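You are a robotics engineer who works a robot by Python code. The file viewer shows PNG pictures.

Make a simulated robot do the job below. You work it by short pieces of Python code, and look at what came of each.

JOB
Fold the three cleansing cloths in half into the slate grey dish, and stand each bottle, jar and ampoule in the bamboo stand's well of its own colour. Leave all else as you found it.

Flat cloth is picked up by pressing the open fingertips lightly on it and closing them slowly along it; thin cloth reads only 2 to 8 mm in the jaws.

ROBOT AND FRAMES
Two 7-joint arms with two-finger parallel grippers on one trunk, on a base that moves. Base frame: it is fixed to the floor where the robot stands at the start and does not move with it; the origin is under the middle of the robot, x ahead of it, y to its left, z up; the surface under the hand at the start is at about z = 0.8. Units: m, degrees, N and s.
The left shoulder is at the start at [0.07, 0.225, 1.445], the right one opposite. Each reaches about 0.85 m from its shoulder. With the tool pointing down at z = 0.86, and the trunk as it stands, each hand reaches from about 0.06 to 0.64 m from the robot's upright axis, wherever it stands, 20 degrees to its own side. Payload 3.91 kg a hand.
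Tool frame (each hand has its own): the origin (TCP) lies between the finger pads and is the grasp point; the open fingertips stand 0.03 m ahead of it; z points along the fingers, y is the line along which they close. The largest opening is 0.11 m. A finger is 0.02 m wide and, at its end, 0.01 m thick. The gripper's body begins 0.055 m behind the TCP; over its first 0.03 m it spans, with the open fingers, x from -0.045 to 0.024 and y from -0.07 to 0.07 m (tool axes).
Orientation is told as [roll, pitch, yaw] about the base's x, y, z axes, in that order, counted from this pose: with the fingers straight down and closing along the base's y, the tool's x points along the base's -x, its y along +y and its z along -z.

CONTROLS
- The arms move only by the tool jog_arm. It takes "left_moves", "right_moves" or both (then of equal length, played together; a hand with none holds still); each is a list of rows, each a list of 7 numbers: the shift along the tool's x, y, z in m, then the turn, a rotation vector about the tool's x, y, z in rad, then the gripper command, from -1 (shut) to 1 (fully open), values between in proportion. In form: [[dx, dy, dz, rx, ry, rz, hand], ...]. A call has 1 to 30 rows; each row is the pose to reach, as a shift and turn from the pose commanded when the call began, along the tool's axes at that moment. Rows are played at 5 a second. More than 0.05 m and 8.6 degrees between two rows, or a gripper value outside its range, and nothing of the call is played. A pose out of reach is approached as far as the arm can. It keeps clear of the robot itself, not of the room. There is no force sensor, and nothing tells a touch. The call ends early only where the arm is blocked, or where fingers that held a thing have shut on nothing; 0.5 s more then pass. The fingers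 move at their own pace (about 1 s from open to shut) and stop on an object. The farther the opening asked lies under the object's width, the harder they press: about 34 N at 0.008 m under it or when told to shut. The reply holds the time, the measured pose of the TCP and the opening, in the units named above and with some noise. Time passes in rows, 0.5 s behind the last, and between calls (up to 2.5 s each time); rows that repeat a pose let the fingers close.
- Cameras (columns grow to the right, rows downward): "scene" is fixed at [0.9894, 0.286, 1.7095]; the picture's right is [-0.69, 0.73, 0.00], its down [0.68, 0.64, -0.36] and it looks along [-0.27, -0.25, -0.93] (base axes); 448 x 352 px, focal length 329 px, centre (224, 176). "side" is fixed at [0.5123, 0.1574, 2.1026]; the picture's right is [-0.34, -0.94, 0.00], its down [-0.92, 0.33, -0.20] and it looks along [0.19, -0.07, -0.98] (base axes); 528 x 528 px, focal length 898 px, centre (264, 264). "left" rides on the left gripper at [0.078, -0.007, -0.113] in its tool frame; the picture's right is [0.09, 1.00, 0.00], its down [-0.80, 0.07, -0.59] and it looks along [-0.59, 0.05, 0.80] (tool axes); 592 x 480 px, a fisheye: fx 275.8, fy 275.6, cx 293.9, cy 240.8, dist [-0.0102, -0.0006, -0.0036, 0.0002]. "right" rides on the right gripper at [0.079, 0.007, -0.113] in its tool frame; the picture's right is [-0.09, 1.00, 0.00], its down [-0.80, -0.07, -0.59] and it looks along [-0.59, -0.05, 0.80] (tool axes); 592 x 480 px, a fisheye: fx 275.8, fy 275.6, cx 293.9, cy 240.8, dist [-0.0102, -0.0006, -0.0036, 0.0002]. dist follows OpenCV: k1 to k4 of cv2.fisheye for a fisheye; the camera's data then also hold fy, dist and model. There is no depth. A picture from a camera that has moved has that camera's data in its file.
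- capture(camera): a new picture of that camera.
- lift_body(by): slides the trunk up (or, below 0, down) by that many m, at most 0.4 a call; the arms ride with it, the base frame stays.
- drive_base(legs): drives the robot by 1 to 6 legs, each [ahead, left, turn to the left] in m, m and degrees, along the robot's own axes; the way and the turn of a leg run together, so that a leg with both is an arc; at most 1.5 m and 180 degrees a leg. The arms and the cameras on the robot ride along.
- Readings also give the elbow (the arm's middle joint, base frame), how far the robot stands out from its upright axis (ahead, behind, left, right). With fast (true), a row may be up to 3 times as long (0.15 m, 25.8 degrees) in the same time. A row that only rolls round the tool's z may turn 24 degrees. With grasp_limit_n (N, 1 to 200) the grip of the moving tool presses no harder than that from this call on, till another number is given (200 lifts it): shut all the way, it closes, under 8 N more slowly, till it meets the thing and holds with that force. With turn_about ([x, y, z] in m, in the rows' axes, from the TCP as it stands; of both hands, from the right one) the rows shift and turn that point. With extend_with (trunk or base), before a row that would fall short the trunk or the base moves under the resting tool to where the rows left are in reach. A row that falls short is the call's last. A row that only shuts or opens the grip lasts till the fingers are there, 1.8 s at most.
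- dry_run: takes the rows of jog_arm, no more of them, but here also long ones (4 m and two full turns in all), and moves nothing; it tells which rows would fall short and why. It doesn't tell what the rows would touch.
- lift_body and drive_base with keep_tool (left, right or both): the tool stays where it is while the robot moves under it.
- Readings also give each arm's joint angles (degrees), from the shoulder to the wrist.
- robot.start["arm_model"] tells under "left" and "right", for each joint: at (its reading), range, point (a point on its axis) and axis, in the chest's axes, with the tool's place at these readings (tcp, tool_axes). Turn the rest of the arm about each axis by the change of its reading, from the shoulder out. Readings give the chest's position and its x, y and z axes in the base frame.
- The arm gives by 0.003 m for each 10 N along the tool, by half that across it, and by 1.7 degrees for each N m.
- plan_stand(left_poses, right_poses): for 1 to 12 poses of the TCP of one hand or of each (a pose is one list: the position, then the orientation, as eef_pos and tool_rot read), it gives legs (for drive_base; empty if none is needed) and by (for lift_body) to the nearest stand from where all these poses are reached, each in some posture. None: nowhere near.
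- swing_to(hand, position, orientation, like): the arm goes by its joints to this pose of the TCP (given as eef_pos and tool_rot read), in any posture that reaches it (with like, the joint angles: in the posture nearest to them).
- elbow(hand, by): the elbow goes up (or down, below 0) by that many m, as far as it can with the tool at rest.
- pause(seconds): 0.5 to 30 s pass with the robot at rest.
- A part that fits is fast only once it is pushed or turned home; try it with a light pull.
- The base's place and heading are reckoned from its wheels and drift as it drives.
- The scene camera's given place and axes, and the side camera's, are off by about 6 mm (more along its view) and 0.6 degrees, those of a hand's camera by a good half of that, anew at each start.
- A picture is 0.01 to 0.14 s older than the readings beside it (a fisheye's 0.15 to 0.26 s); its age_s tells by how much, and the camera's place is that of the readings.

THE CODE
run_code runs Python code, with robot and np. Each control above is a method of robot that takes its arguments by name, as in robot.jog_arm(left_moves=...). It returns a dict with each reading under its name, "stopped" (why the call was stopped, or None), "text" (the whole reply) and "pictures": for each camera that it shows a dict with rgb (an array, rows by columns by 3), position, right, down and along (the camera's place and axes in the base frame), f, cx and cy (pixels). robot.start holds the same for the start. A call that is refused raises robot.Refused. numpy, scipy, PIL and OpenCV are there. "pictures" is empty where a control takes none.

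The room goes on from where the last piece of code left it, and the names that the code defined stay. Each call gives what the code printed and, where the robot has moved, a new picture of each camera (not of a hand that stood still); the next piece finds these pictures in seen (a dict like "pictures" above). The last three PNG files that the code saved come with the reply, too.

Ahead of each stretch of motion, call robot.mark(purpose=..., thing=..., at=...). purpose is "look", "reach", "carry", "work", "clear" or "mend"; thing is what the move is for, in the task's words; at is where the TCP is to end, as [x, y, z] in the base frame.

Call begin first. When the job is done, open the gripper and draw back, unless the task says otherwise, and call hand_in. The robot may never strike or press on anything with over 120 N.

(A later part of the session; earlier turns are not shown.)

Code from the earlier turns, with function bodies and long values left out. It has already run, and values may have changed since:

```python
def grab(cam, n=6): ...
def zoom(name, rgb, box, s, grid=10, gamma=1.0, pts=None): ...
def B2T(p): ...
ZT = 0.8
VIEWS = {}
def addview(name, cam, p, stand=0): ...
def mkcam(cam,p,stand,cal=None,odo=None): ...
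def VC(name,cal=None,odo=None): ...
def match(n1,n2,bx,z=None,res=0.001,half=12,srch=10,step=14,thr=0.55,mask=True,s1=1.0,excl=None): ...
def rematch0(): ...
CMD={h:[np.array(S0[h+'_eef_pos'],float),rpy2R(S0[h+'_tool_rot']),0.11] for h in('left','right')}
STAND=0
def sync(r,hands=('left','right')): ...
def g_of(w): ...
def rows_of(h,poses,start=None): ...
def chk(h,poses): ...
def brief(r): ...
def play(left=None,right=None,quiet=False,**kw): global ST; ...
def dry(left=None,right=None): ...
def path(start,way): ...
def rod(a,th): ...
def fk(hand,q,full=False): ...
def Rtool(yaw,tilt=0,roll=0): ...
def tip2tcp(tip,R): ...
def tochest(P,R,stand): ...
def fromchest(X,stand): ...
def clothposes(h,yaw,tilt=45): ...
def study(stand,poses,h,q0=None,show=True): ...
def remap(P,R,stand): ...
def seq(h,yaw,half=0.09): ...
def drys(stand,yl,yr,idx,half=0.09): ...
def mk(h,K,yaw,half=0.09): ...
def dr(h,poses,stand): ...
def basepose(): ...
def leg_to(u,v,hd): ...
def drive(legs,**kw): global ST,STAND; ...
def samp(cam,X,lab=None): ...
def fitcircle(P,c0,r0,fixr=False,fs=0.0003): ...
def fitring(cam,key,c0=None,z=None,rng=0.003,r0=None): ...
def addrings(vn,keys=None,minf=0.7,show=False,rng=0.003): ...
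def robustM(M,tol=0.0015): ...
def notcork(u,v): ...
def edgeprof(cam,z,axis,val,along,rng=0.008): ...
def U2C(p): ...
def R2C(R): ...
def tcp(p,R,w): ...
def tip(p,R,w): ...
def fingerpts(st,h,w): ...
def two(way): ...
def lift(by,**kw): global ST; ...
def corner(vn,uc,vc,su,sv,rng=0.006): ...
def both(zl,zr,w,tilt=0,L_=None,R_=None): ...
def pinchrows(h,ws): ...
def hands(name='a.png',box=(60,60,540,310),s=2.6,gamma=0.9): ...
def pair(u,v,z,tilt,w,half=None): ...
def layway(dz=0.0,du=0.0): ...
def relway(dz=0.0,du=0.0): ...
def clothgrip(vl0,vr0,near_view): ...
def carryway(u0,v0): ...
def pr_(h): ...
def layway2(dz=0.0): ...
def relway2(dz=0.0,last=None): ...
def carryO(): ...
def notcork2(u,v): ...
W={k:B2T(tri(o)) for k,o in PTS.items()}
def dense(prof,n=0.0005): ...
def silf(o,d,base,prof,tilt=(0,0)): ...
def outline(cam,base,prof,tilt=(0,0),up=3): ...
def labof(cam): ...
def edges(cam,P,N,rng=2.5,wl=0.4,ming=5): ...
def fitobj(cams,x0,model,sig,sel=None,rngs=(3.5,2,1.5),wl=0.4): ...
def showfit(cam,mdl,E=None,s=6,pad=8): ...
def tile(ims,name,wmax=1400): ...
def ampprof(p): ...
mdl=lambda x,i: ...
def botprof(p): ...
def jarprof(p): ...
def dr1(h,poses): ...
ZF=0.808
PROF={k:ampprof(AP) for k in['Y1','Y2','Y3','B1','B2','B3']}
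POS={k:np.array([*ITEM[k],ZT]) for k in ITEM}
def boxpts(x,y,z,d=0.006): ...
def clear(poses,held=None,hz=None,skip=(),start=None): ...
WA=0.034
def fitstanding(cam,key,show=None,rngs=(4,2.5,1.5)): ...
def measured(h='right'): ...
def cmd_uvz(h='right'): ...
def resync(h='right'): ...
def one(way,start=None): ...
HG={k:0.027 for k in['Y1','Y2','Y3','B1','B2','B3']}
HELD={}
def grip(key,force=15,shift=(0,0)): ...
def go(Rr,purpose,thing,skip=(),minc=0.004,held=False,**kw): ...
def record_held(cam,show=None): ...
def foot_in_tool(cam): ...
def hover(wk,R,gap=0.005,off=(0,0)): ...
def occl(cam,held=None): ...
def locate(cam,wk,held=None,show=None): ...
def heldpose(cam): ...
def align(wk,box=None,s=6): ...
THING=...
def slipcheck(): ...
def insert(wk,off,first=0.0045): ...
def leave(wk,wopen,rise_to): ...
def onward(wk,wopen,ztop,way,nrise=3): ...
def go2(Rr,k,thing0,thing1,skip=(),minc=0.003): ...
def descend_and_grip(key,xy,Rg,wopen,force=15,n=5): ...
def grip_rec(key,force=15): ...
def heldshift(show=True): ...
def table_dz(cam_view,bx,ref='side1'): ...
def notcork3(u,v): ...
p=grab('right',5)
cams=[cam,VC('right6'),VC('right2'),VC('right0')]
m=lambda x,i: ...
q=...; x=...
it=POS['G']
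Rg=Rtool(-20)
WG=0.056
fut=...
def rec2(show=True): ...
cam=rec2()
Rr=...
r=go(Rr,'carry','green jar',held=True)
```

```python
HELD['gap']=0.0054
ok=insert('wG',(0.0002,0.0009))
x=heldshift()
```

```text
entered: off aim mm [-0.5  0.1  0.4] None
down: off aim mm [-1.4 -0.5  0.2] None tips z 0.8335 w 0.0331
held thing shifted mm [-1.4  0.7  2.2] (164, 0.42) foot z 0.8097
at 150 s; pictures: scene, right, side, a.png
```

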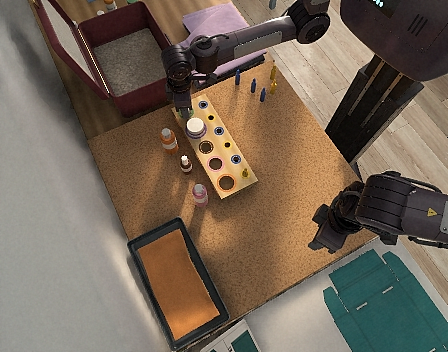

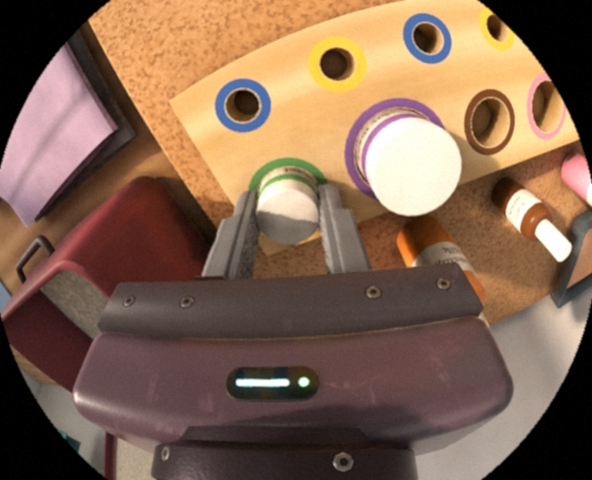

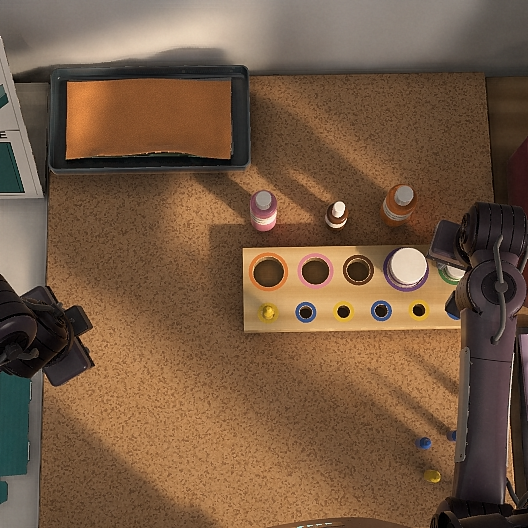

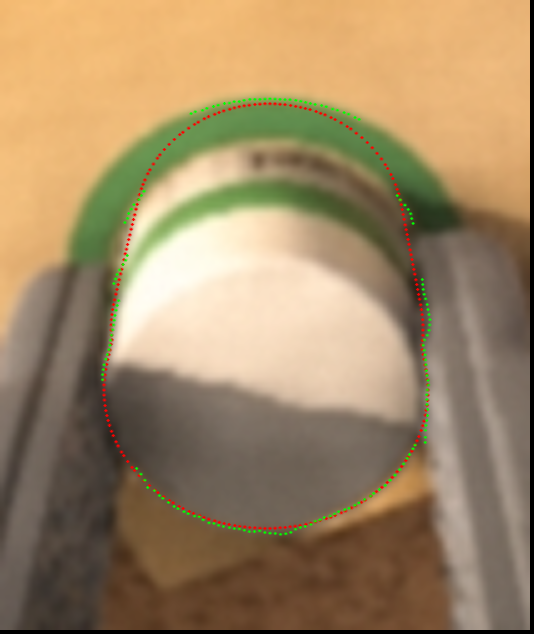

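```python
def next_amp(wk_prev,wopen,ztop,key,yaw,mid,fut_wk,fut_mid,force=18,tilt_mid=0):
    global Rg
    resync(); it=POS[key]; Rg=Rtool(yaw); thing0=THING[HELD['key']]
    Rr=onward(wk_prev,wopen,ztop,[(n,*tip(p_,Rtool(y_,t_),WA)) for n,p_,y_,t_ in mid]+[(3,*tip([it[0],it[1],0.872],Rg,WA)),(4,*tip([it[0],it[1],ZT+HG[key]],Rg,WA))])
    w=W[fut_wk]; fut=[tip([it[0],it[1],0.86],Rg,.016)]+[tip(p_,Rtool(y_),.016) for p_,y_ in fut_mid]+[tip([w[0],w[1],z],Rtool(fut_mid[-1][1]),.016) for z in(0.875,0.835,0.888)]
    t=dr1('right',Rr+fut); print('ahead:',t)
    if t!='ok': return None
    r=go2(Rr,4,thing0,THING[key])
    if r and not r['stopped']:
        r=grip(key,force); rec2()
    return r
POS['B3'][:2]=(0.4745,-0.0042)
r=next_amp('wG',0.05,0.872,'B3',-20,[(6,[0.50,0.0,0.888],-20,0)],'wb3',[([0.58,0.03,0.876],-20)])
```

```text
ahead: right hand would fall short: row 7, 8, 9, 10, 11, 12, 13, 14, 15, 16, 17, 18, 19 (row 7: the arm would meet the robot's body; short by 0.01 m and 0.0 degrees; another pos
at 150 s; pictures: scene, side
```

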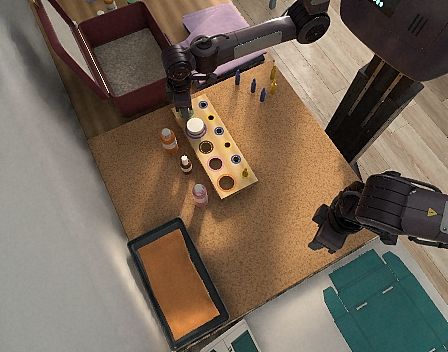

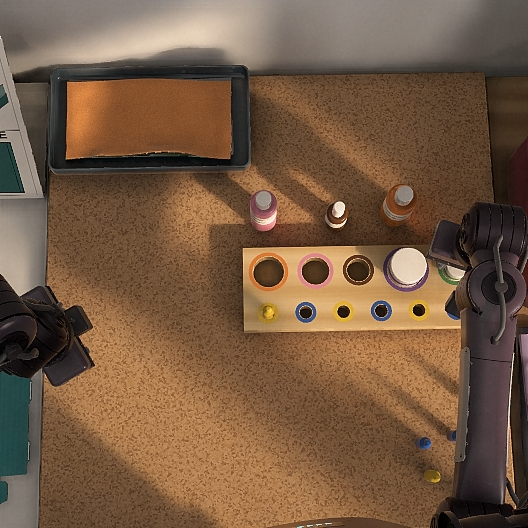

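```python
P,R,w=CMD['right']; POS['G']=np.array([W['wG'][0],W['wG'][1],ZF])
robot.mark(purpose='clear',thing='green jar',at=(P+[0,0,0.07]).tolist())
r=play(right=[(P,R,0.05)],quiet=True); print(r['right_grip_width'],r['stopped']); HELD.clear()
if r['right_grip_width']>0.045:
    r=lift(0.07)
def reach_amp(key,yaw,way0,fut_wk,fut_mid,pre=None,run=True,force=18):
    global Rg
    it=POS[key]; Rg=Rtool(yaw)
    way=[(n,*tip(p_,Rtool(y_,t_),WA)) for n,p_,y_,t_ in way0]+[(3,*tip([it[0],it[1],0.872],Rg,WA)),(4,*tip([it[0],it[1],ZT+HG[key]],Rg,WA))]
    Rr=one(way) if pre is None else onward(*pre,way)
    w=W[fut_wk]; fut=[tip([it[0],it[1],0.86],Rg,.016)]+[tip(p_,Rtool(y_),.016) for p_,y_ in fut_mid]+[tip([w[0],w[1],z],Rtool(fut_mid[-1][1]),.016) for z in(0.875,0.835,0.888)]
    t=dr1('right',Rr+fut); print('ahead:',t)
    if t!='ok' or not run: return None
    r=go(Rr,'reach',THING[key]) if pre is None else go2(Rr,4,THING[HELD['key']],THING[key])
    if r and not r['stopped']:
        r=grip(key,force); rec2()
    return r
r=reach_amp('B3',-20,[(6,[0.50,0.0,0.89],-20,0)],'wb3',[([0.58,0.03,0.876],-20)])
```

```text
0.0501 None
t 151.8 stopped None base [0.3007, 0.2045, -8.5] chest [0.3042, 0.2038, 1.4403]
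  left uvz [0.5754 0.562  1.0485] err mm [0. 0. 0.] rot [6.8, -3.9, -79.0] w 0.046 q [79.6, 56.0, -104.7, 117.4, -66.0, -21.8, 77.4] elb [0.3817 0.7894 1.402 ]
  right uvz [0.6825 0.034  0.9332] err mm [0. 0. 0.] rot [0.0, 0.0, -38.4] w 0.0501 q [-4.7, -1.6, 17.9, 95.7, -0.7, -90.6, 12.7] elb [0.3218 0.0817 1.14  ]
ahead: ok
(13, np.float64(0.043), np.float64(0.02))
  clearance mm: [('towels', 5, 13), ('B3', 9, 12), ('B2', 30, 12), ('P', 45, 1), ('G', 49, 2)]
t 155.9 uvz [ 0.474  -0.0041  0.8561] err [-0.5  0.1 -0.7] rot [-0.1, 0.0, -38.3] w 0.0343 q [-39.1, 3.7, 22.7, 104.7, -39.5, -63.0, 50.4] elb [0.1612 0.023  1.198 ]
gripped B3 width 0.0147 tips above its foot 0.027 stopped None
table dz (np.float64(-0.0007376164890832193), 197, array([ 0.0003, -0.0003]))
held foot - tool mm [0.1564 0.7024] tilt deg [-0.3853  0.4615] (131, 0.39)
foot in tool mm [-0.0087  0.6129 57.7605]
at 158 s; pictures: scene, right, left, side, a.png
```

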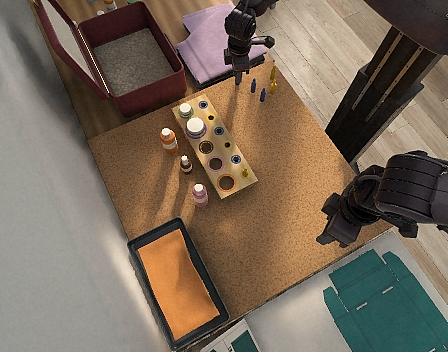

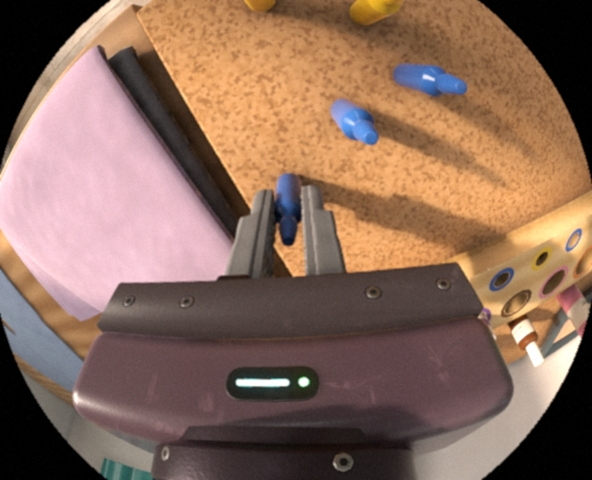

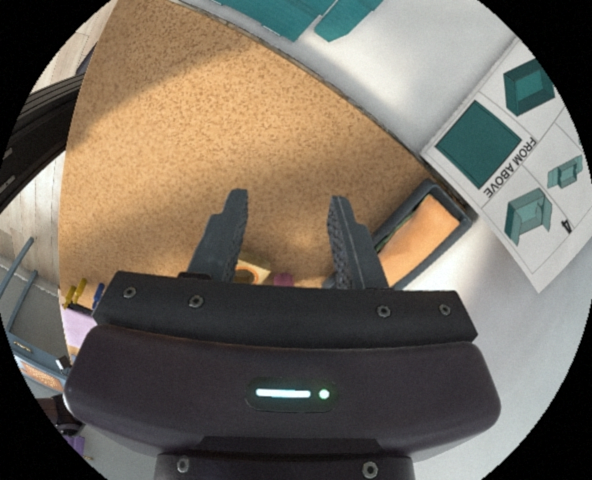

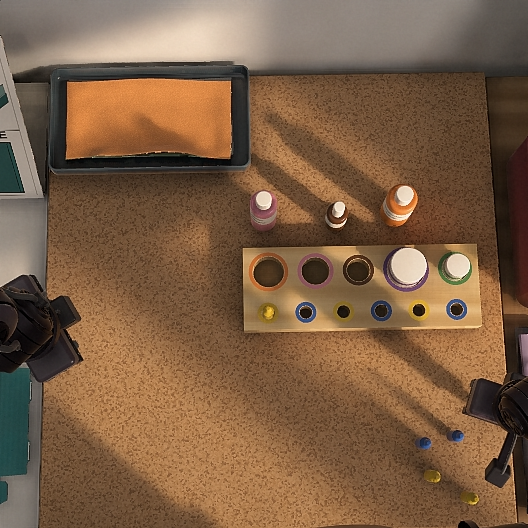

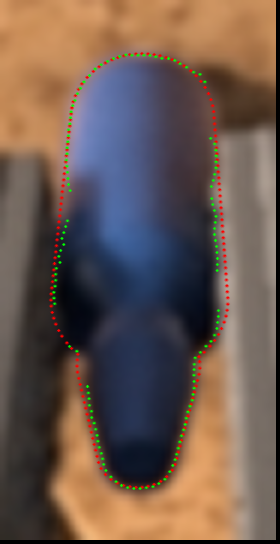

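```python
def carry(wk,mid,yaw,off=(0,0),first=None):
    key=HELD['key']; it=measured(); Re=Rtool(yaw); R0_=CMD['right'][1]; c=cmd_uvz()
    way=[(3,U2C([c[0]+0.002,c[1],c[2]+0.03]),R0_,0.0)] if first is None else first
    way+=[(n,*tip(p_,Rtool(y_),0)) for n,p_,y_ in mid]+[(2,*hover(wk,Re,0.013,off)),(3,*hover(wk,Re,0.005,off))]
    Rr=one(way); r=go(Rr,'carry',THING[key],held=True)
    if r and not r['stopped']: heldshift(False); align(wk)
    return r
cam=mkcam('right',grab('right',4),STAND)
for k in['B2','B1']: globals()['m_'+k]=fitstanding(cam,k)
r=carry('wb3',[(5,[0.595,0.031,0.878],-20)],-20,(0.0008,0.0005))
```

```text
B2 [0.4429 0.0472] shift mm [-1.1222 -0.7229] (129, 0.2)
B1 [0.434  0.0921] shift mm [-1.0687 -0.5398] (166, 0.21)
(13, np.float64(0.0327), np.float64(0.0))
  clearance mm: [('stand', 5, 13), ('towels', 14, 1), ('G', 31, 13), ('B2', 33, 1), ('P', 44, 13)]
t 160.8 uvz [0.6219 0.0368 0.8928] err [0.5 0.6 0.3] rot [-0.1, -0.2, -38.4] w 0.0147 q [-13.0, 2.0, 21.9, 95.3, -46.0, -80.8, 54.6] elb [0.2815 0.0543 1.145 ]
held thing shifted mm [-0.1  0.1 -1.4] (101, 0.37) foot z 0.8338
stand shift mm [ 1.49  1.08 -0.51] turn -0.09 own ring [1.45 1.07] {'wP': (55, 0.16), 'wy3': (90, 0.07), 'wb2': (90, 0.08), 'wb3': (48, 0.07)}
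foot [0.6223 0.0372 0.8352] tilt deg [-0.63  0.73] refit mm [-0.8  -0.01] (43, 0.23) gap mm 5.2 => move mm [0.01 0.1 ] or [0.81 0.11]
at 161 s; pictures: scene, right, side, a.png
```

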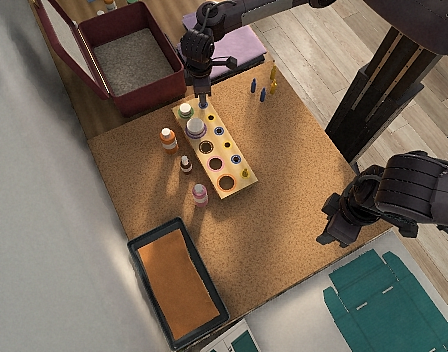

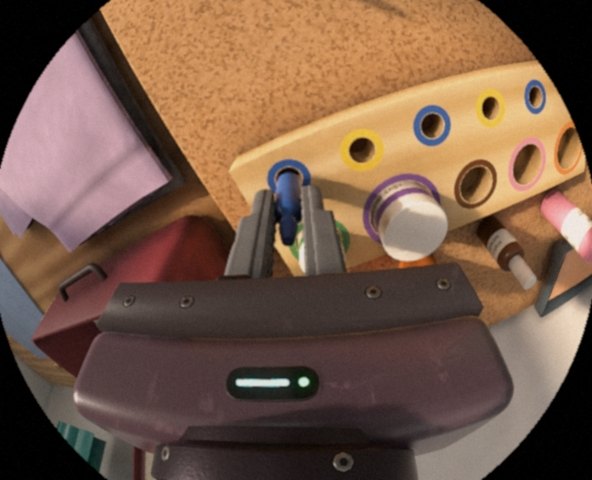

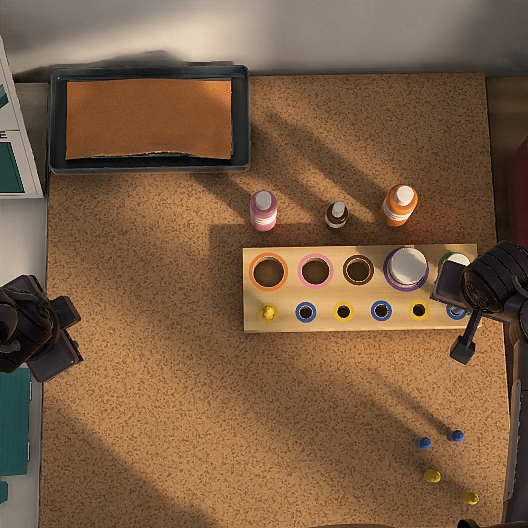

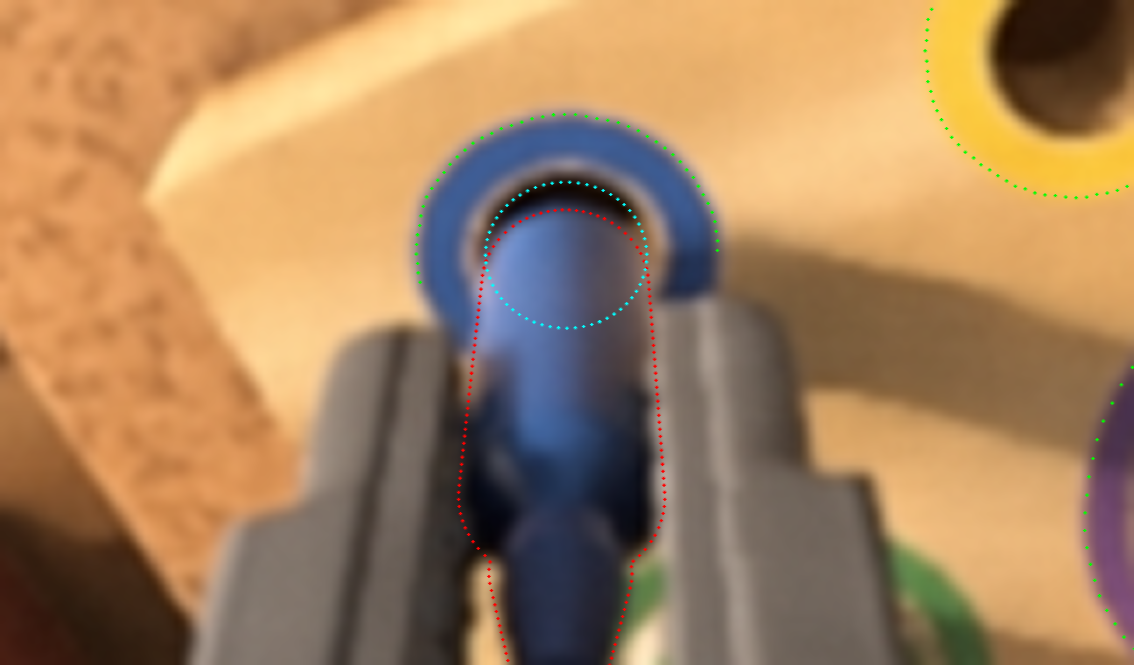

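```python
def tipcheck():
    "has the held thing been pushed up in the fingers? compare its top with the picture taken at the hover"
    p=grab('right',3); cam=mkcam('right',p,STAND); b,tl=heldpose(cam); key=HELD['key']; H=PROF[key][-1][0]
    m=lambda x,i:((b[0],b[1],b[2]+x[0]),PROF[key],tl)
    x,D,q=fitobj([cam],[0],m,[.005],sel=lambda i,P,hz:hz>H-0.004,rngs=(6,3,1.5)); print('top rose in the fingers mm',round(x[0]*1000,1),q)
    tile([showfit(cam,(b,PROF[key],tl),D[0][3],s=5,pad=25)],'b.png'); return x[0]
ok=insert('wb3',(0.0003,0.0001)); s=tipcheck()
POS['B1'][:2]=(0.4346,0.0924); POS['B2'][:2]=(0.4436,0.0476)
if ok and abs(s)<0.002:
    resync(); r=reach_amp('B1',-20,[(6,[0.46,0.085,0.892],-20,0)],'wb1',[([0.585,0.225,0.878],-10)],pre=('wb3',WA,0.886))
```

```text
entered: off aim mm [-0.1 -0.4 -0.3] None
down: off aim mm [-0.8 -0.5 -0.1] None tips z 0.836 w 0.0147
top rose in the fingers mm 0.0 (24, 0.35)
ahead: ok
(17, np.float64(0.0388), np.float64(0.04))
  clearance mm: [('B2', 8, 16), ('B3', 9, 1), ('B1', 9, 15), ('stand', 10, 1), ('Y2', 21, 15)]
t 168.2 uvz [0.4347 0.0926 0.857 ] err [0.1 0.2 0.2] rot [0.2, 0.2, -38.4] w 0.0338 q [-45.2, 20.7, -6.0, 110.8, -21.5, -61.0, 68.2] elb [ 0.1635 -0.0554  1.229 ]
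gripped B1 width 0.0147 tips above its foot 0.0275 stopped None
table dz (np.float64(-0.0006842753359811214), 133, array([-0.0004,  0.0001]))
held foot - tool mm [0.2155 0.2793] tilt deg [-0.6171  1.0455] (134, 0.42)
foot in tool mm [-0.41    0.3367 58.2046]
at 170 s; pictures: scene, right, side, b.png, a.png
```

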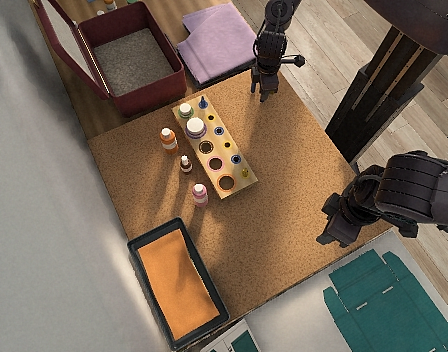

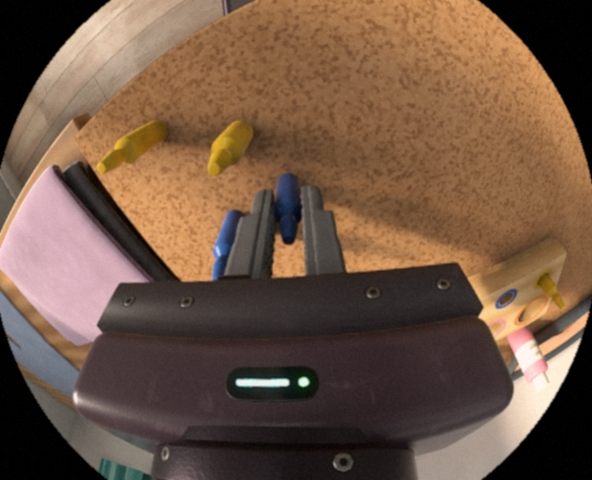

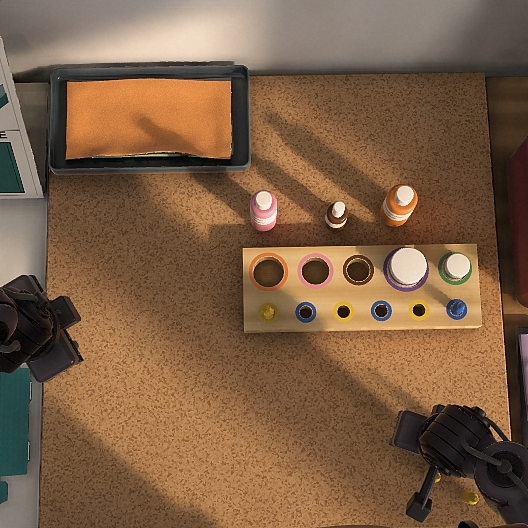

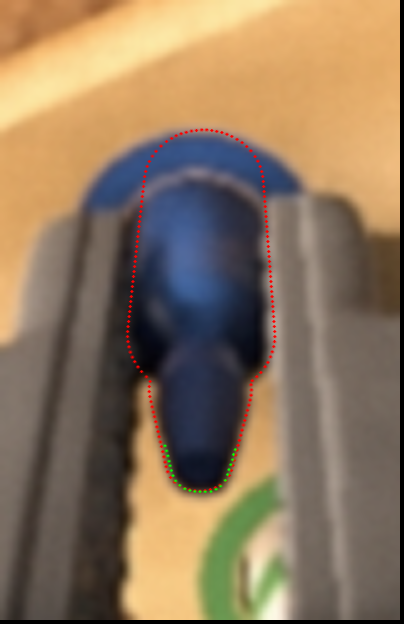

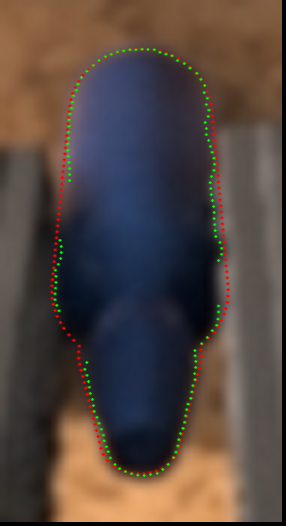

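```python
cam=mkcam('right',grab('right',4),STAND)
for k in['Y1','Y2']: globals()['m_'+k]=fitstanding(cam,k)
r=carry('wb1',[(6,[0.585,0.232,0.878],-10)],-8,(0.0008,0.0003))
```

```text
Y1 [0.3599 0.0332] shift mm [-0.3923  0.1447] (156, 0.23)
Y2 [0.3895 0.0825] shift mm [-0.4715  0.0652] (133, 0.2)
(14, np.float64(0.0457), np.float64(1.67))
  clearance mm: [('stand', 5, 14), ('B2', 13, 1), ('Y2', 21, 1), ('Y3', 27, 14), ('Y1', 54, 1)]
t 174.1 uvz [0.6208 0.252  0.8936] err [0.7 0.1 0.6] rot [0.0, 0.0, -26.8] w 0.0147 q [-4.8, 4.8, -17.3, 90.3, -28.0, -83.4, 63.9] elb [0.3248 0.0605 1.142 ]
held thing shifted mm [-1.6  0.5  1.7] (106, 0.31) foot z 0.8371
stand shift mm [ 1.27 -0.89 -0.35] turn 0.12 own ring [ 1.35 -0.84] {'wO': (59, 0.2), 'wBr': (33, 0.19), 'wy1': (66, 0.07), 'wy2': (83, 0.08), 'wb1': (49, 0.07), 'wb2': (90, 0.0)}
foot [0.6212 0.2523 0.8354] tilt deg [-1.11  0.98] refit mm [-0.92  0.11] (40, 0.17) gap mm 5.3 => move mm [-0.24 -1.33] or [ 0.68 -1.44]
at 174 s; pictures: scene, right, side, a.png
```

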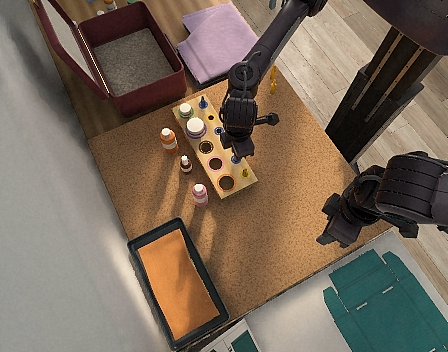

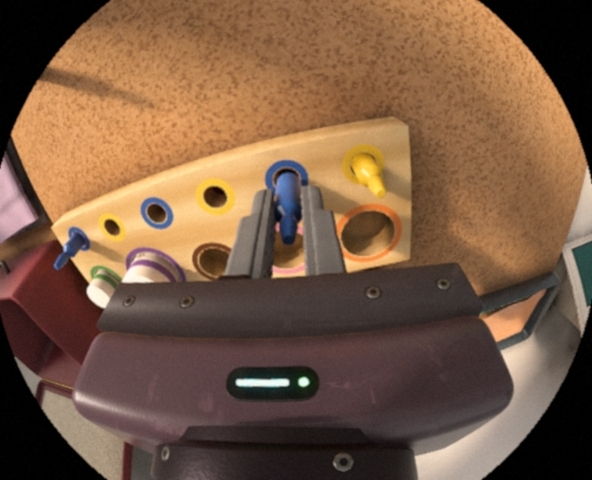

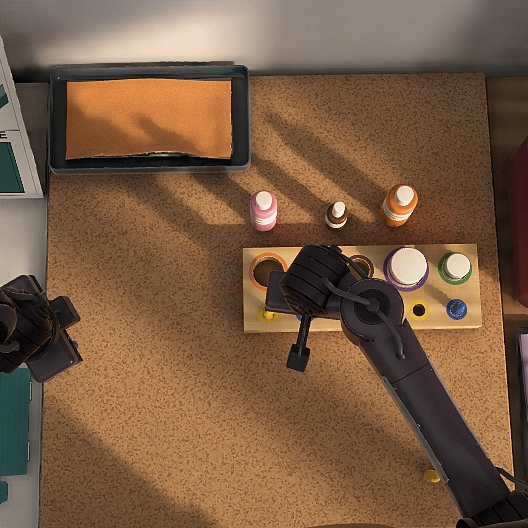

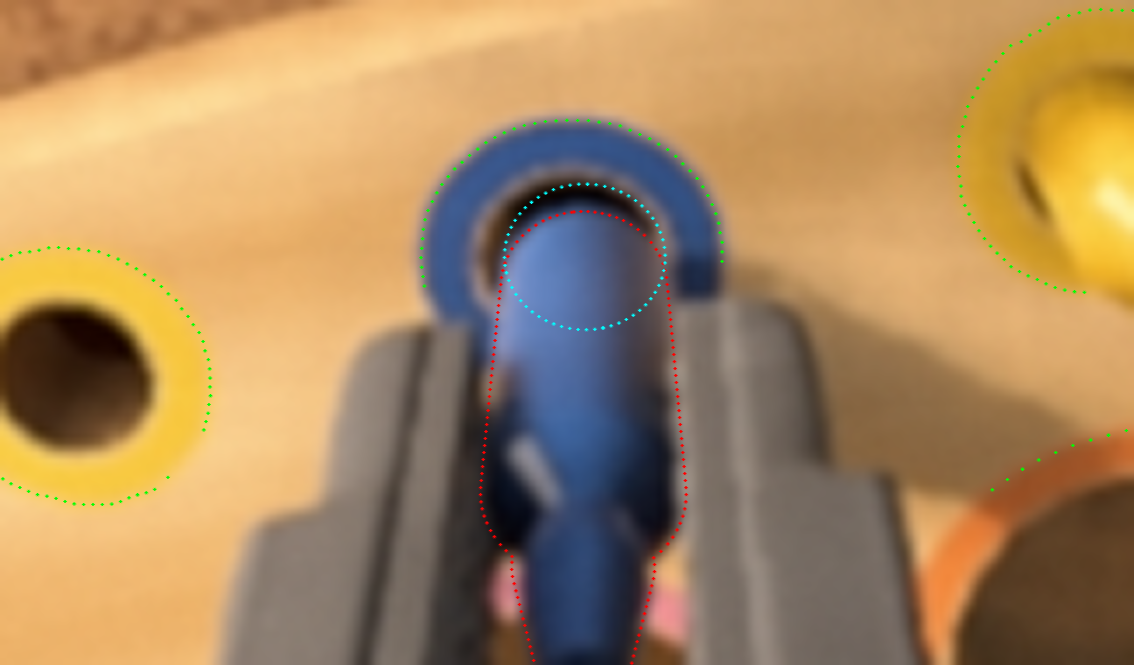

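```python
ok=insert('wb1',(0.0003,-0.0014)); s=tipcheck()
if ok and abs(s)<0.002:
    resync(); r=reach_amp('B2',-15,[(7,[0.462,0.066,0.892],-14,0)],'wb2',[([0.585,0.13,0.878],-10)],pre=('wb1',WA,0.886))
```

```text
entered: off aim mm [-0.5 -0.2  0.1] None
down: off aim mm [-0.5  0.6 -0.2] None tips z 0.8366 w 0.0147
top rose in the fingers mm 0.0 (24, 0.3)
ahead: ok
(18, np.float64(0.0488), np.float64(0.81))
  clearance mm: [('B1', 9, 1), ('B2', 9, 16), ('stand', 10, 1), ('Y3', 14, 1), ('Y2', 43, 16)]
t 182.3 uvz [0.4444 0.0466 0.8562] err [ 0.8 -1.  -0.6] rot [0.3, 0.2, -33.4] w 0.0338 q [-46.1, 10.2, 8.8, 109.4, -28.9, -60.6, 52.0] elb [ 0.142 -0.011  1.223]
gripped B2 width 0.015 tips above its foot 0.0265 stopped None
table dz (np.float64(-0.0006012989099548534), 174, array([-0.0002, -0.0003]))
held foot - tool mm [-0.5549  0.9832] tilt deg [-0.7119  0.4866] (136, 0.37)
foot in tool mm [ 0.3903  0.7077 57.1284]
at 184 s; pictures: scene, right, side, b.png, a.png
```

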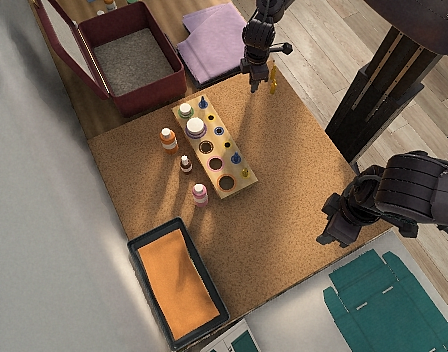

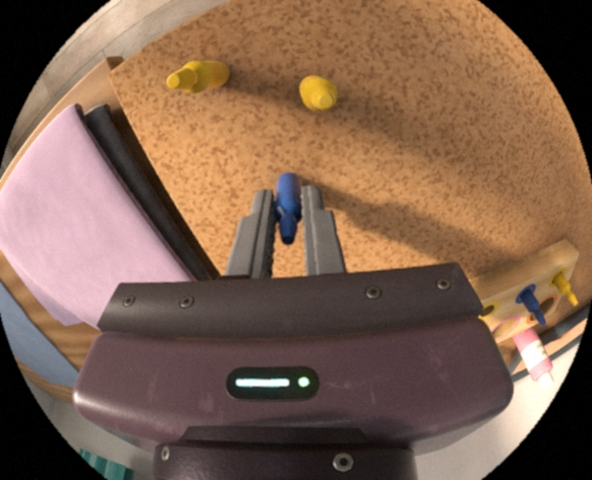

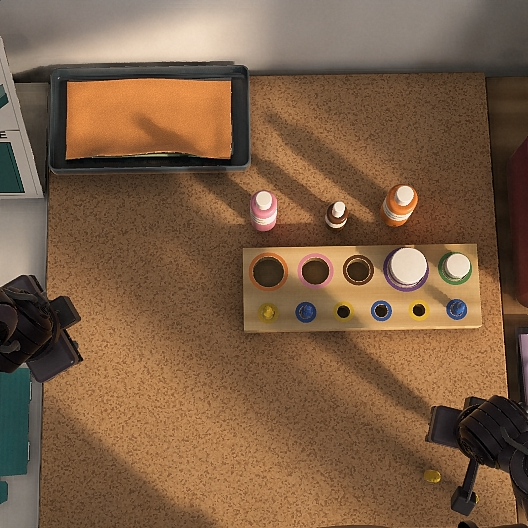

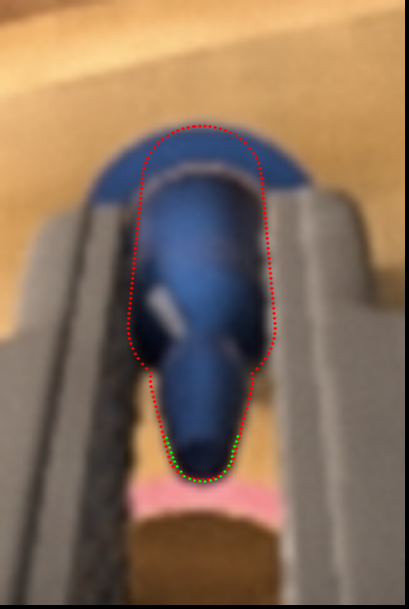

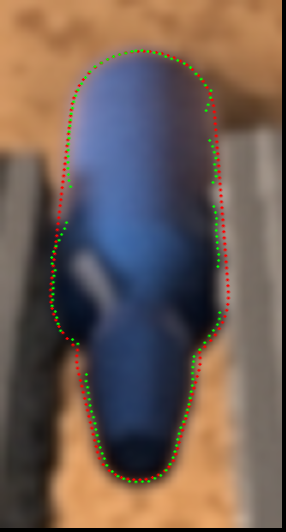

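```python
cam=mkcam('right',grab('right',4),STAND)
for k in['Y1','Y2']: globals()['m_'+k]=(globals()['m_'+k]+fitstanding(cam,k))/2
r=carry('wb2',[(5,[0.588,0.132,0.877],-10)],-8,(0.0010,-0.0003))
```

```text
Y1 [0.3601 0.033 ] shift mm [-0.1765 -0.0222] (139, 0.2)
Y2 [0.3897 0.0822] shift mm [-0.361  -0.2898] (98, 0.2)
(13, np.float64(0.0439), np.float64(1.0))
  clearance mm: [('stand', 5, 13), ('P', 29, 13), ('Y2', 43, 1), ('Y1', 61, 1), ('towels', 63, 1)]
t 187.0 uvz [0.6224 0.1431 0.8919] err [ 1.   0.1 -0.1] rot [0.2, 0.2, -26.4] w 0.015 q [-12.2, 3.9, 2.3, 95.7, -35.6, -82.1, 51.9] elb [0.2878 0.0511 1.145 ]
held thing shifted mm [-0.6  0.2 -0.5] (108, 0.25) foot z 0.8343
stand shift mm [ 1.73  0.03 -1.15] turn 0.02 own ring [1.73 0.03] {'wPk': (90, 0.09), 'wBr': (36, 0.18), 'wP': (11, 0.09), 'wG': (39, 0.41), 'wy2': (90, 0.07), 'wy3': (83, 0.08), 'wb1': (66, 0.08), 'wb2': (49, 0.07), 'wb3': (65, 0.09)}
foot [0.6221 0.144  0.8348] tilt deg [-0.93  0.34] refit mm [-0.79  0.07] (44, 0.19) gap mm 5.4 => move mm [-0.18  0.05] or [ 0.6  -0.02]
at 187 s; pictures: scene, right, side, a.png
```

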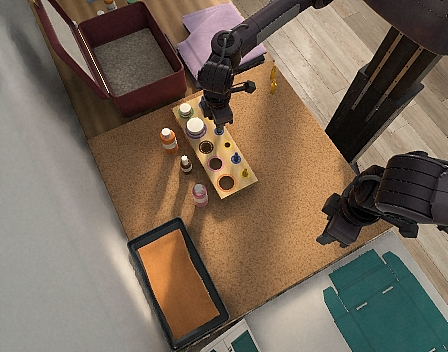

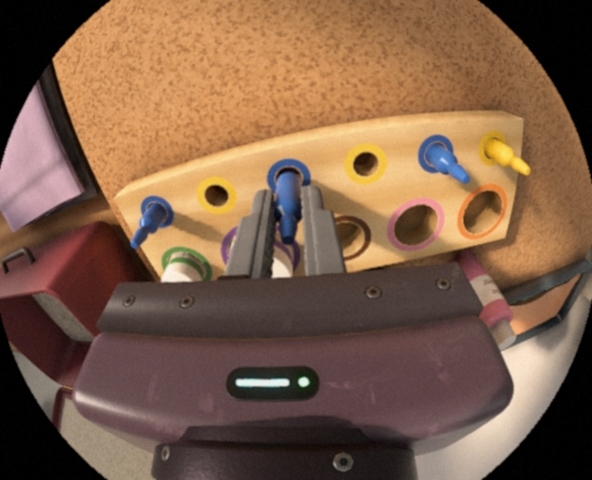

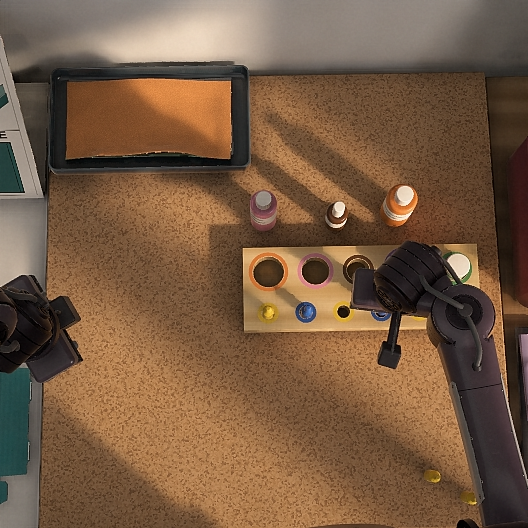

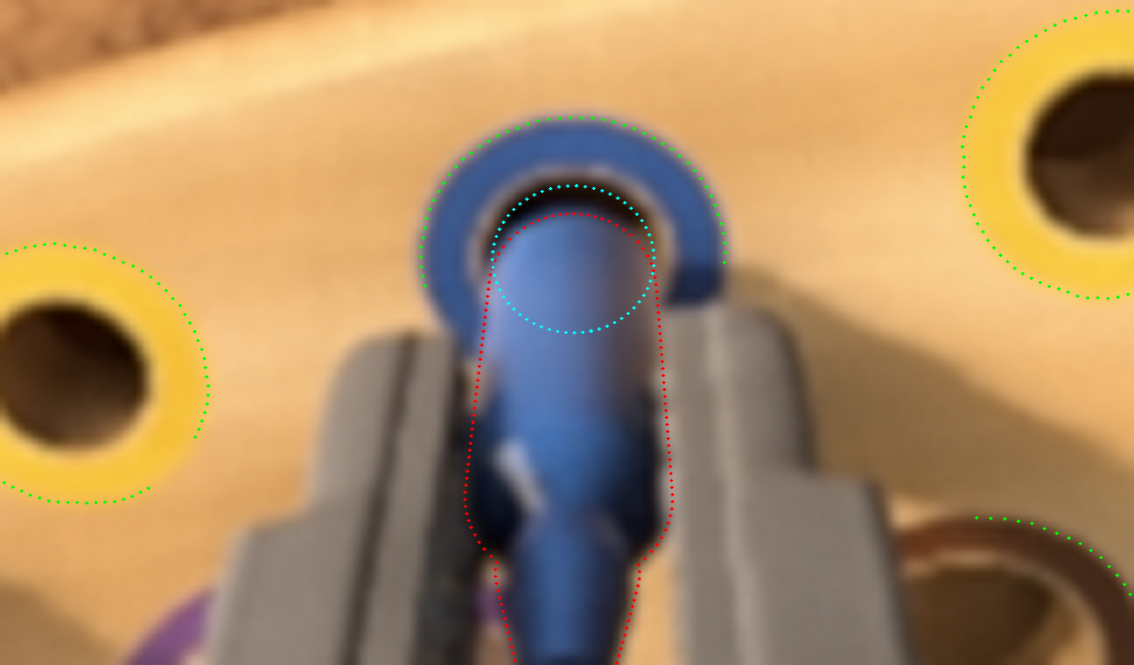

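```python
ok=insert('wb2',(0.0002,0.0)); s=tipcheck()
POS['Y1'][:2]=m_Y1; POS['Y2'][:2]=m_Y2
if ok and abs(s)<0.002:
    resync(); r=reach_amp('Y2',-8,[(7,[0.412,0.088,0.892],-8,0)],'wy3',[([0.585,0.09,0.878],-8)],pre=('wb2',WA,0.886))
```

```text
entered: off aim mm [-0.8 -0.2 -0.3] None
down: off aim mm [-0.5 -0.2 -0.3] None tips z 0.8347 w 0.015
top rose in the fingers mm 0.2 (24, 0.35)
ahead: ok
(18, np.float64(0.0434), np.float64(0.03))
  clearance mm: [('B2', 8, 1), ('stand', 8, 1), ('Y2', 9, 16), ('Y1', 16, 17), ('P', 26, 1)]
t 194.6 uvz [0.3899 0.0817 0.8561] err [ 0.3 -0.6 -0.7] rot [-0.1, -0.1, -26.4] w 0.0338 q [-52.4, 26.4, -9.8, 113.1, -13.4, -55.8, 56.2] elb [ 0.1519 -0.0837  1.261 ]
gripped Y2 width 0.0147 tips above its foot 0.0264 stopped None
table dz (np.float64(-0.0004441099733476086), 130, array([-0.0002,  0.0001]))
held foot - tool mm [-0.3605  0.4758] tilt deg [-0.1257  0.765 ] (144, 0.16)
foot in tool mm [ 0.3232  0.2232 56.8675]
at 196 s; pictures: scene, right, side, b.png, a.png
```

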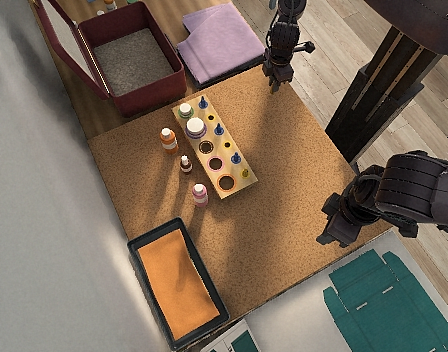

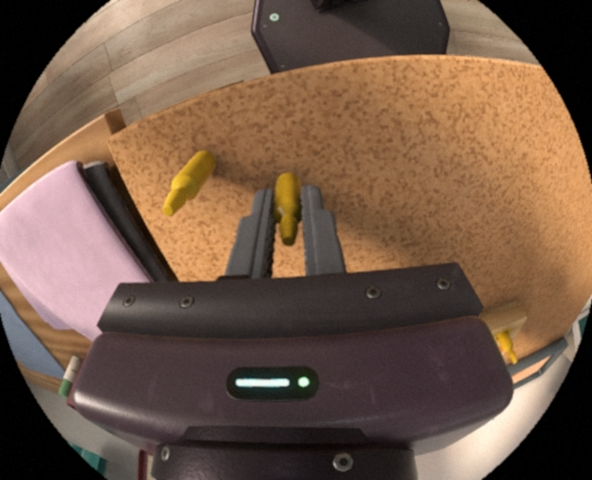

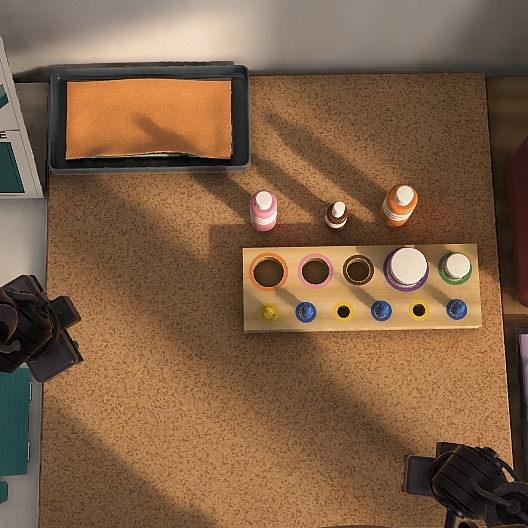

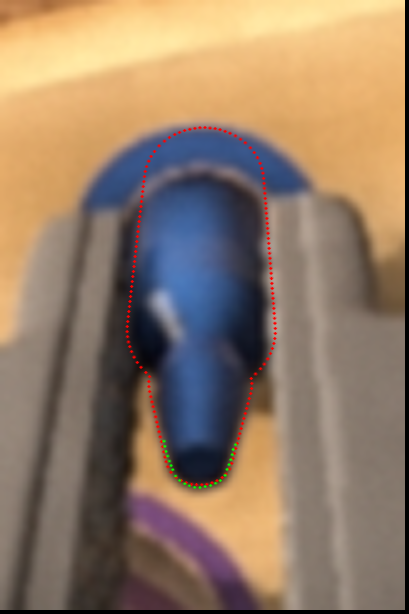

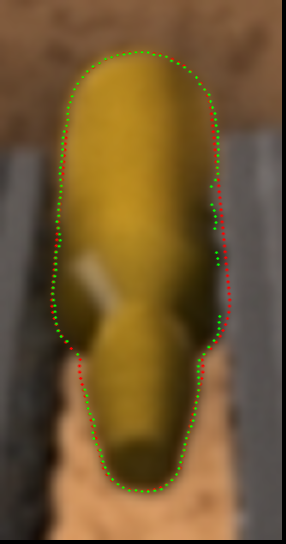

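```python
cam=mkcam('right',grab('right',4),STAND); m_Y1=(m_Y1+fitstanding(cam,'Y1'))/2
r=carry('wy3',[(6,[0.585,0.089,0.877],-5)],-4,(0.0010,0.0002))
```

```text
Y1 [0.3595 0.033 ] shift mm [-0.493  -0.0993] (151, 0.2)
(14, np.float64(0.0432), np.float64(0.5))
  clearance mm: [('stand', 5, 14), ('P', 22, 14), ('Y1', 24, 1), ('B3', 27, 14), ('B2', 27, 14)]
t 199.7 uvz [0.6219 0.0898 0.8916] err [ 0.1 -0.1 -0.3] rot [0.1, -0.1, -22.4] w 0.0147 q [-12.6, 4.7, 11.9, 95.2, -48.5, -80.3, 51.4] elb [0.2872 0.0435 1.146 ]
held thing shifted mm [ 1.1 -0.  -5.3] (113, 0.27) foot z 0.8294
stand shift mm [ 1.21 -0.26 -1.07] turn 0.04 own ring [ 1.25 -0.24] {'wBr': (90, 0.17), 'wP': (25, 0.09), 'wG': (20, 0.33), 'wy2': (90, 0.08), 'wy3': (47, 0.07), 'wb2': (66, 0.07), 'wb3': (65, 0.08)}
foot [0.6216 0.0902 0.8347] tilt deg [-0.3   0.88] refit mm [-0.91  0.59] (45, 0.13) gap mm 5.3 => move mm [ 0.04 -0.46] or [ 0.95 -1.05]
at 200 s; pictures: scene, right, side, a.png
```

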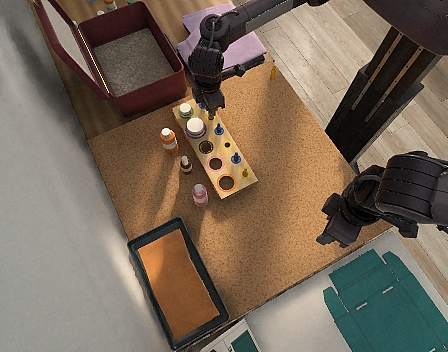

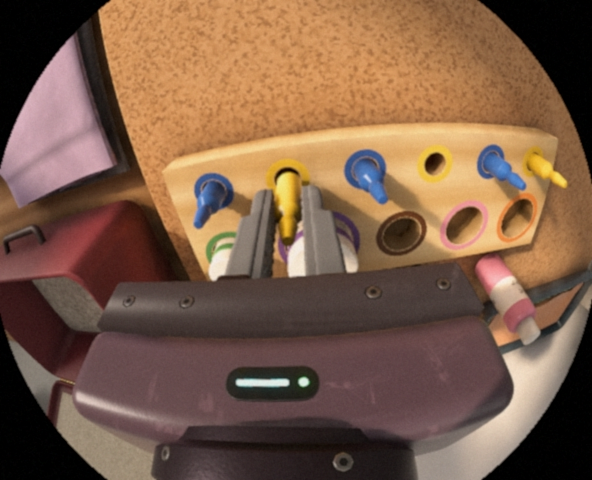

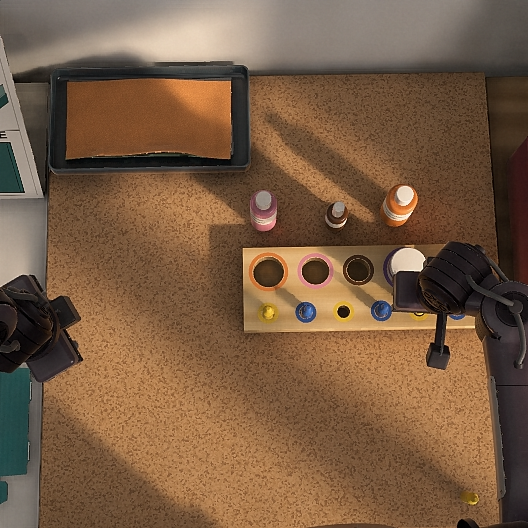

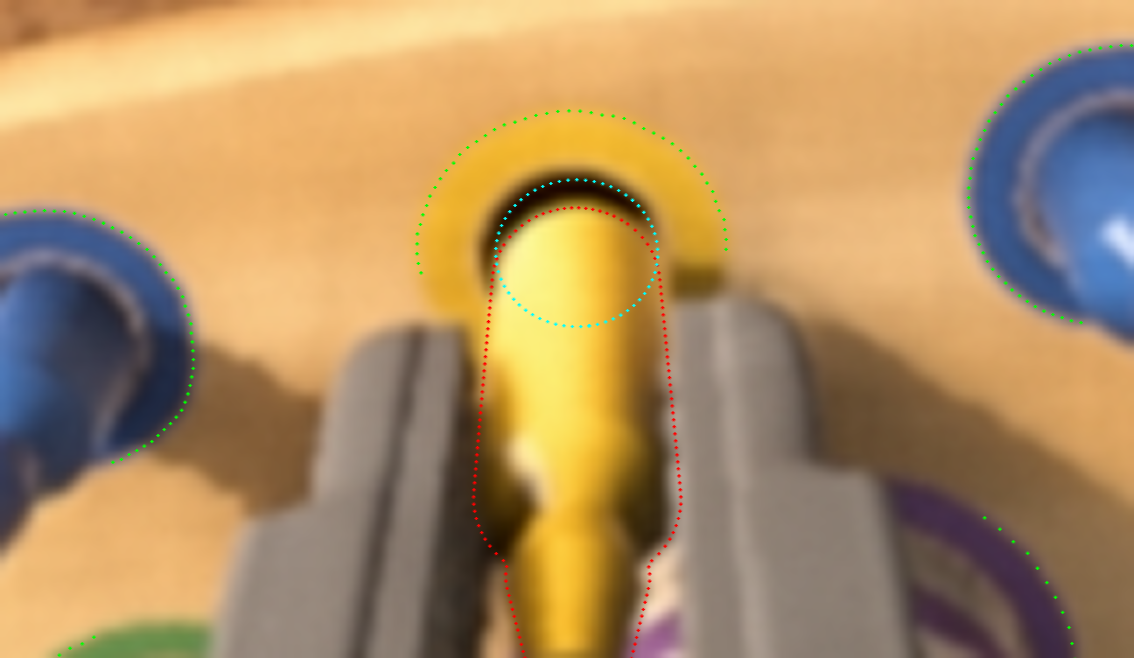

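```python
s=tipcheck(); p=grab('right',5)
tile([zoom(None,cam.rgb,(260,160,320,260),8),zoom(None,p['rgb'],(260,160,320,260),8)],'a.png')
```

```text
top rose in the fingers mm -0.3 (24, 0.4)
at 200 s; pictures: b.png, a.png
```

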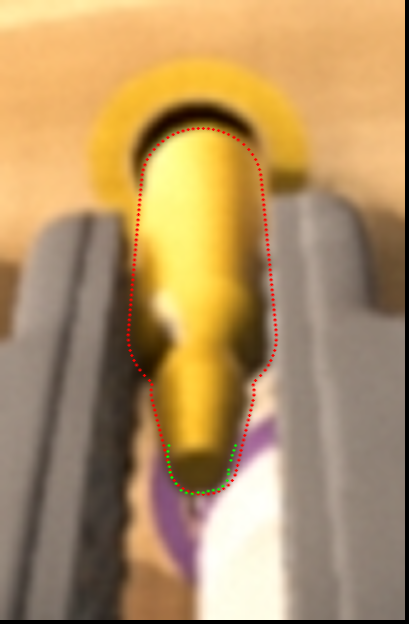

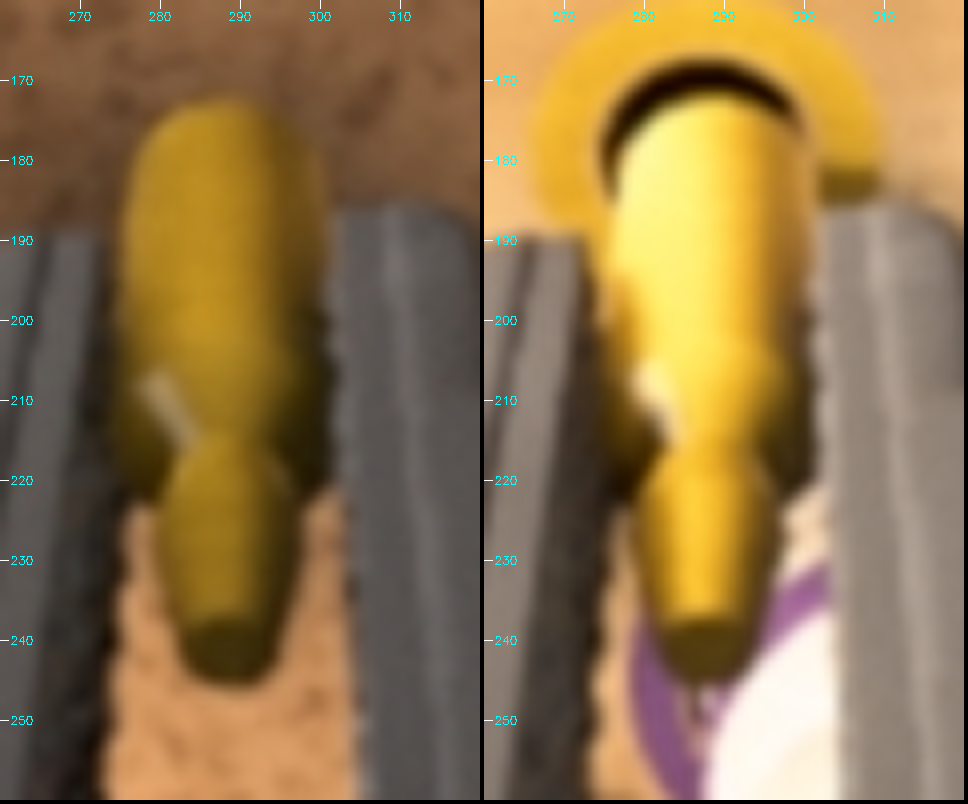

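```python
ok=insert('wy3',(0.0004,-0.0008)); s=tipcheck()
POS['Y1'][:2]=m_Y1
if ok and abs(s)<0.002:
    resync(); r=reach_amp('Y1',-8,[(8,[0.383,0.04,0.892],-8,0)],'wy2',[([0.58,0.188,0.878],-4)],pre=('wy3',WA,0.886))
```

```text
entered: off aim mm [ 0.1 -0.5 -0. ] None
down: off aim mm [ 0.3 -0.7  0.2] None tips z 0.835 w 0.0147
top rose in the fingers mm 0.0 (25, 0.79)
ahead: ok
(19, np.float64(0.0429), np.float64(0.5))
  clearance mm: [('Y2', 8, 1), ('stand', 9, 1), ('Y1', 9, 17), ('B3', 12, 1), ('B2', 15, 1)]
t 207.1 uvz [0.3593 0.0328 0.8565] err [-0.4 -0.2 -0.3] rot [0.0, -0.2, -26.2] w 0.0338 q [-61.2, 7.5, 8.3, 113.4, -17.4, -50.9, 34.1] elb [ 0.0886 -0.0059  1.28  ]
gripped Y1 width 0.015 tips above its foot 0.0272 stopped None
table dz (np.float64(-0.0004838330282134196), 71, array([-0.0002, -0.0008]))
held foot - tool mm [0.2223 0.8213] tilt deg [-0.3811  0.2363] (133, 0.15)
foot in tool mm [-0.1102  1.0452 57.7022]
at 209 s; pictures: scene, right, side, b.png, a.png
```

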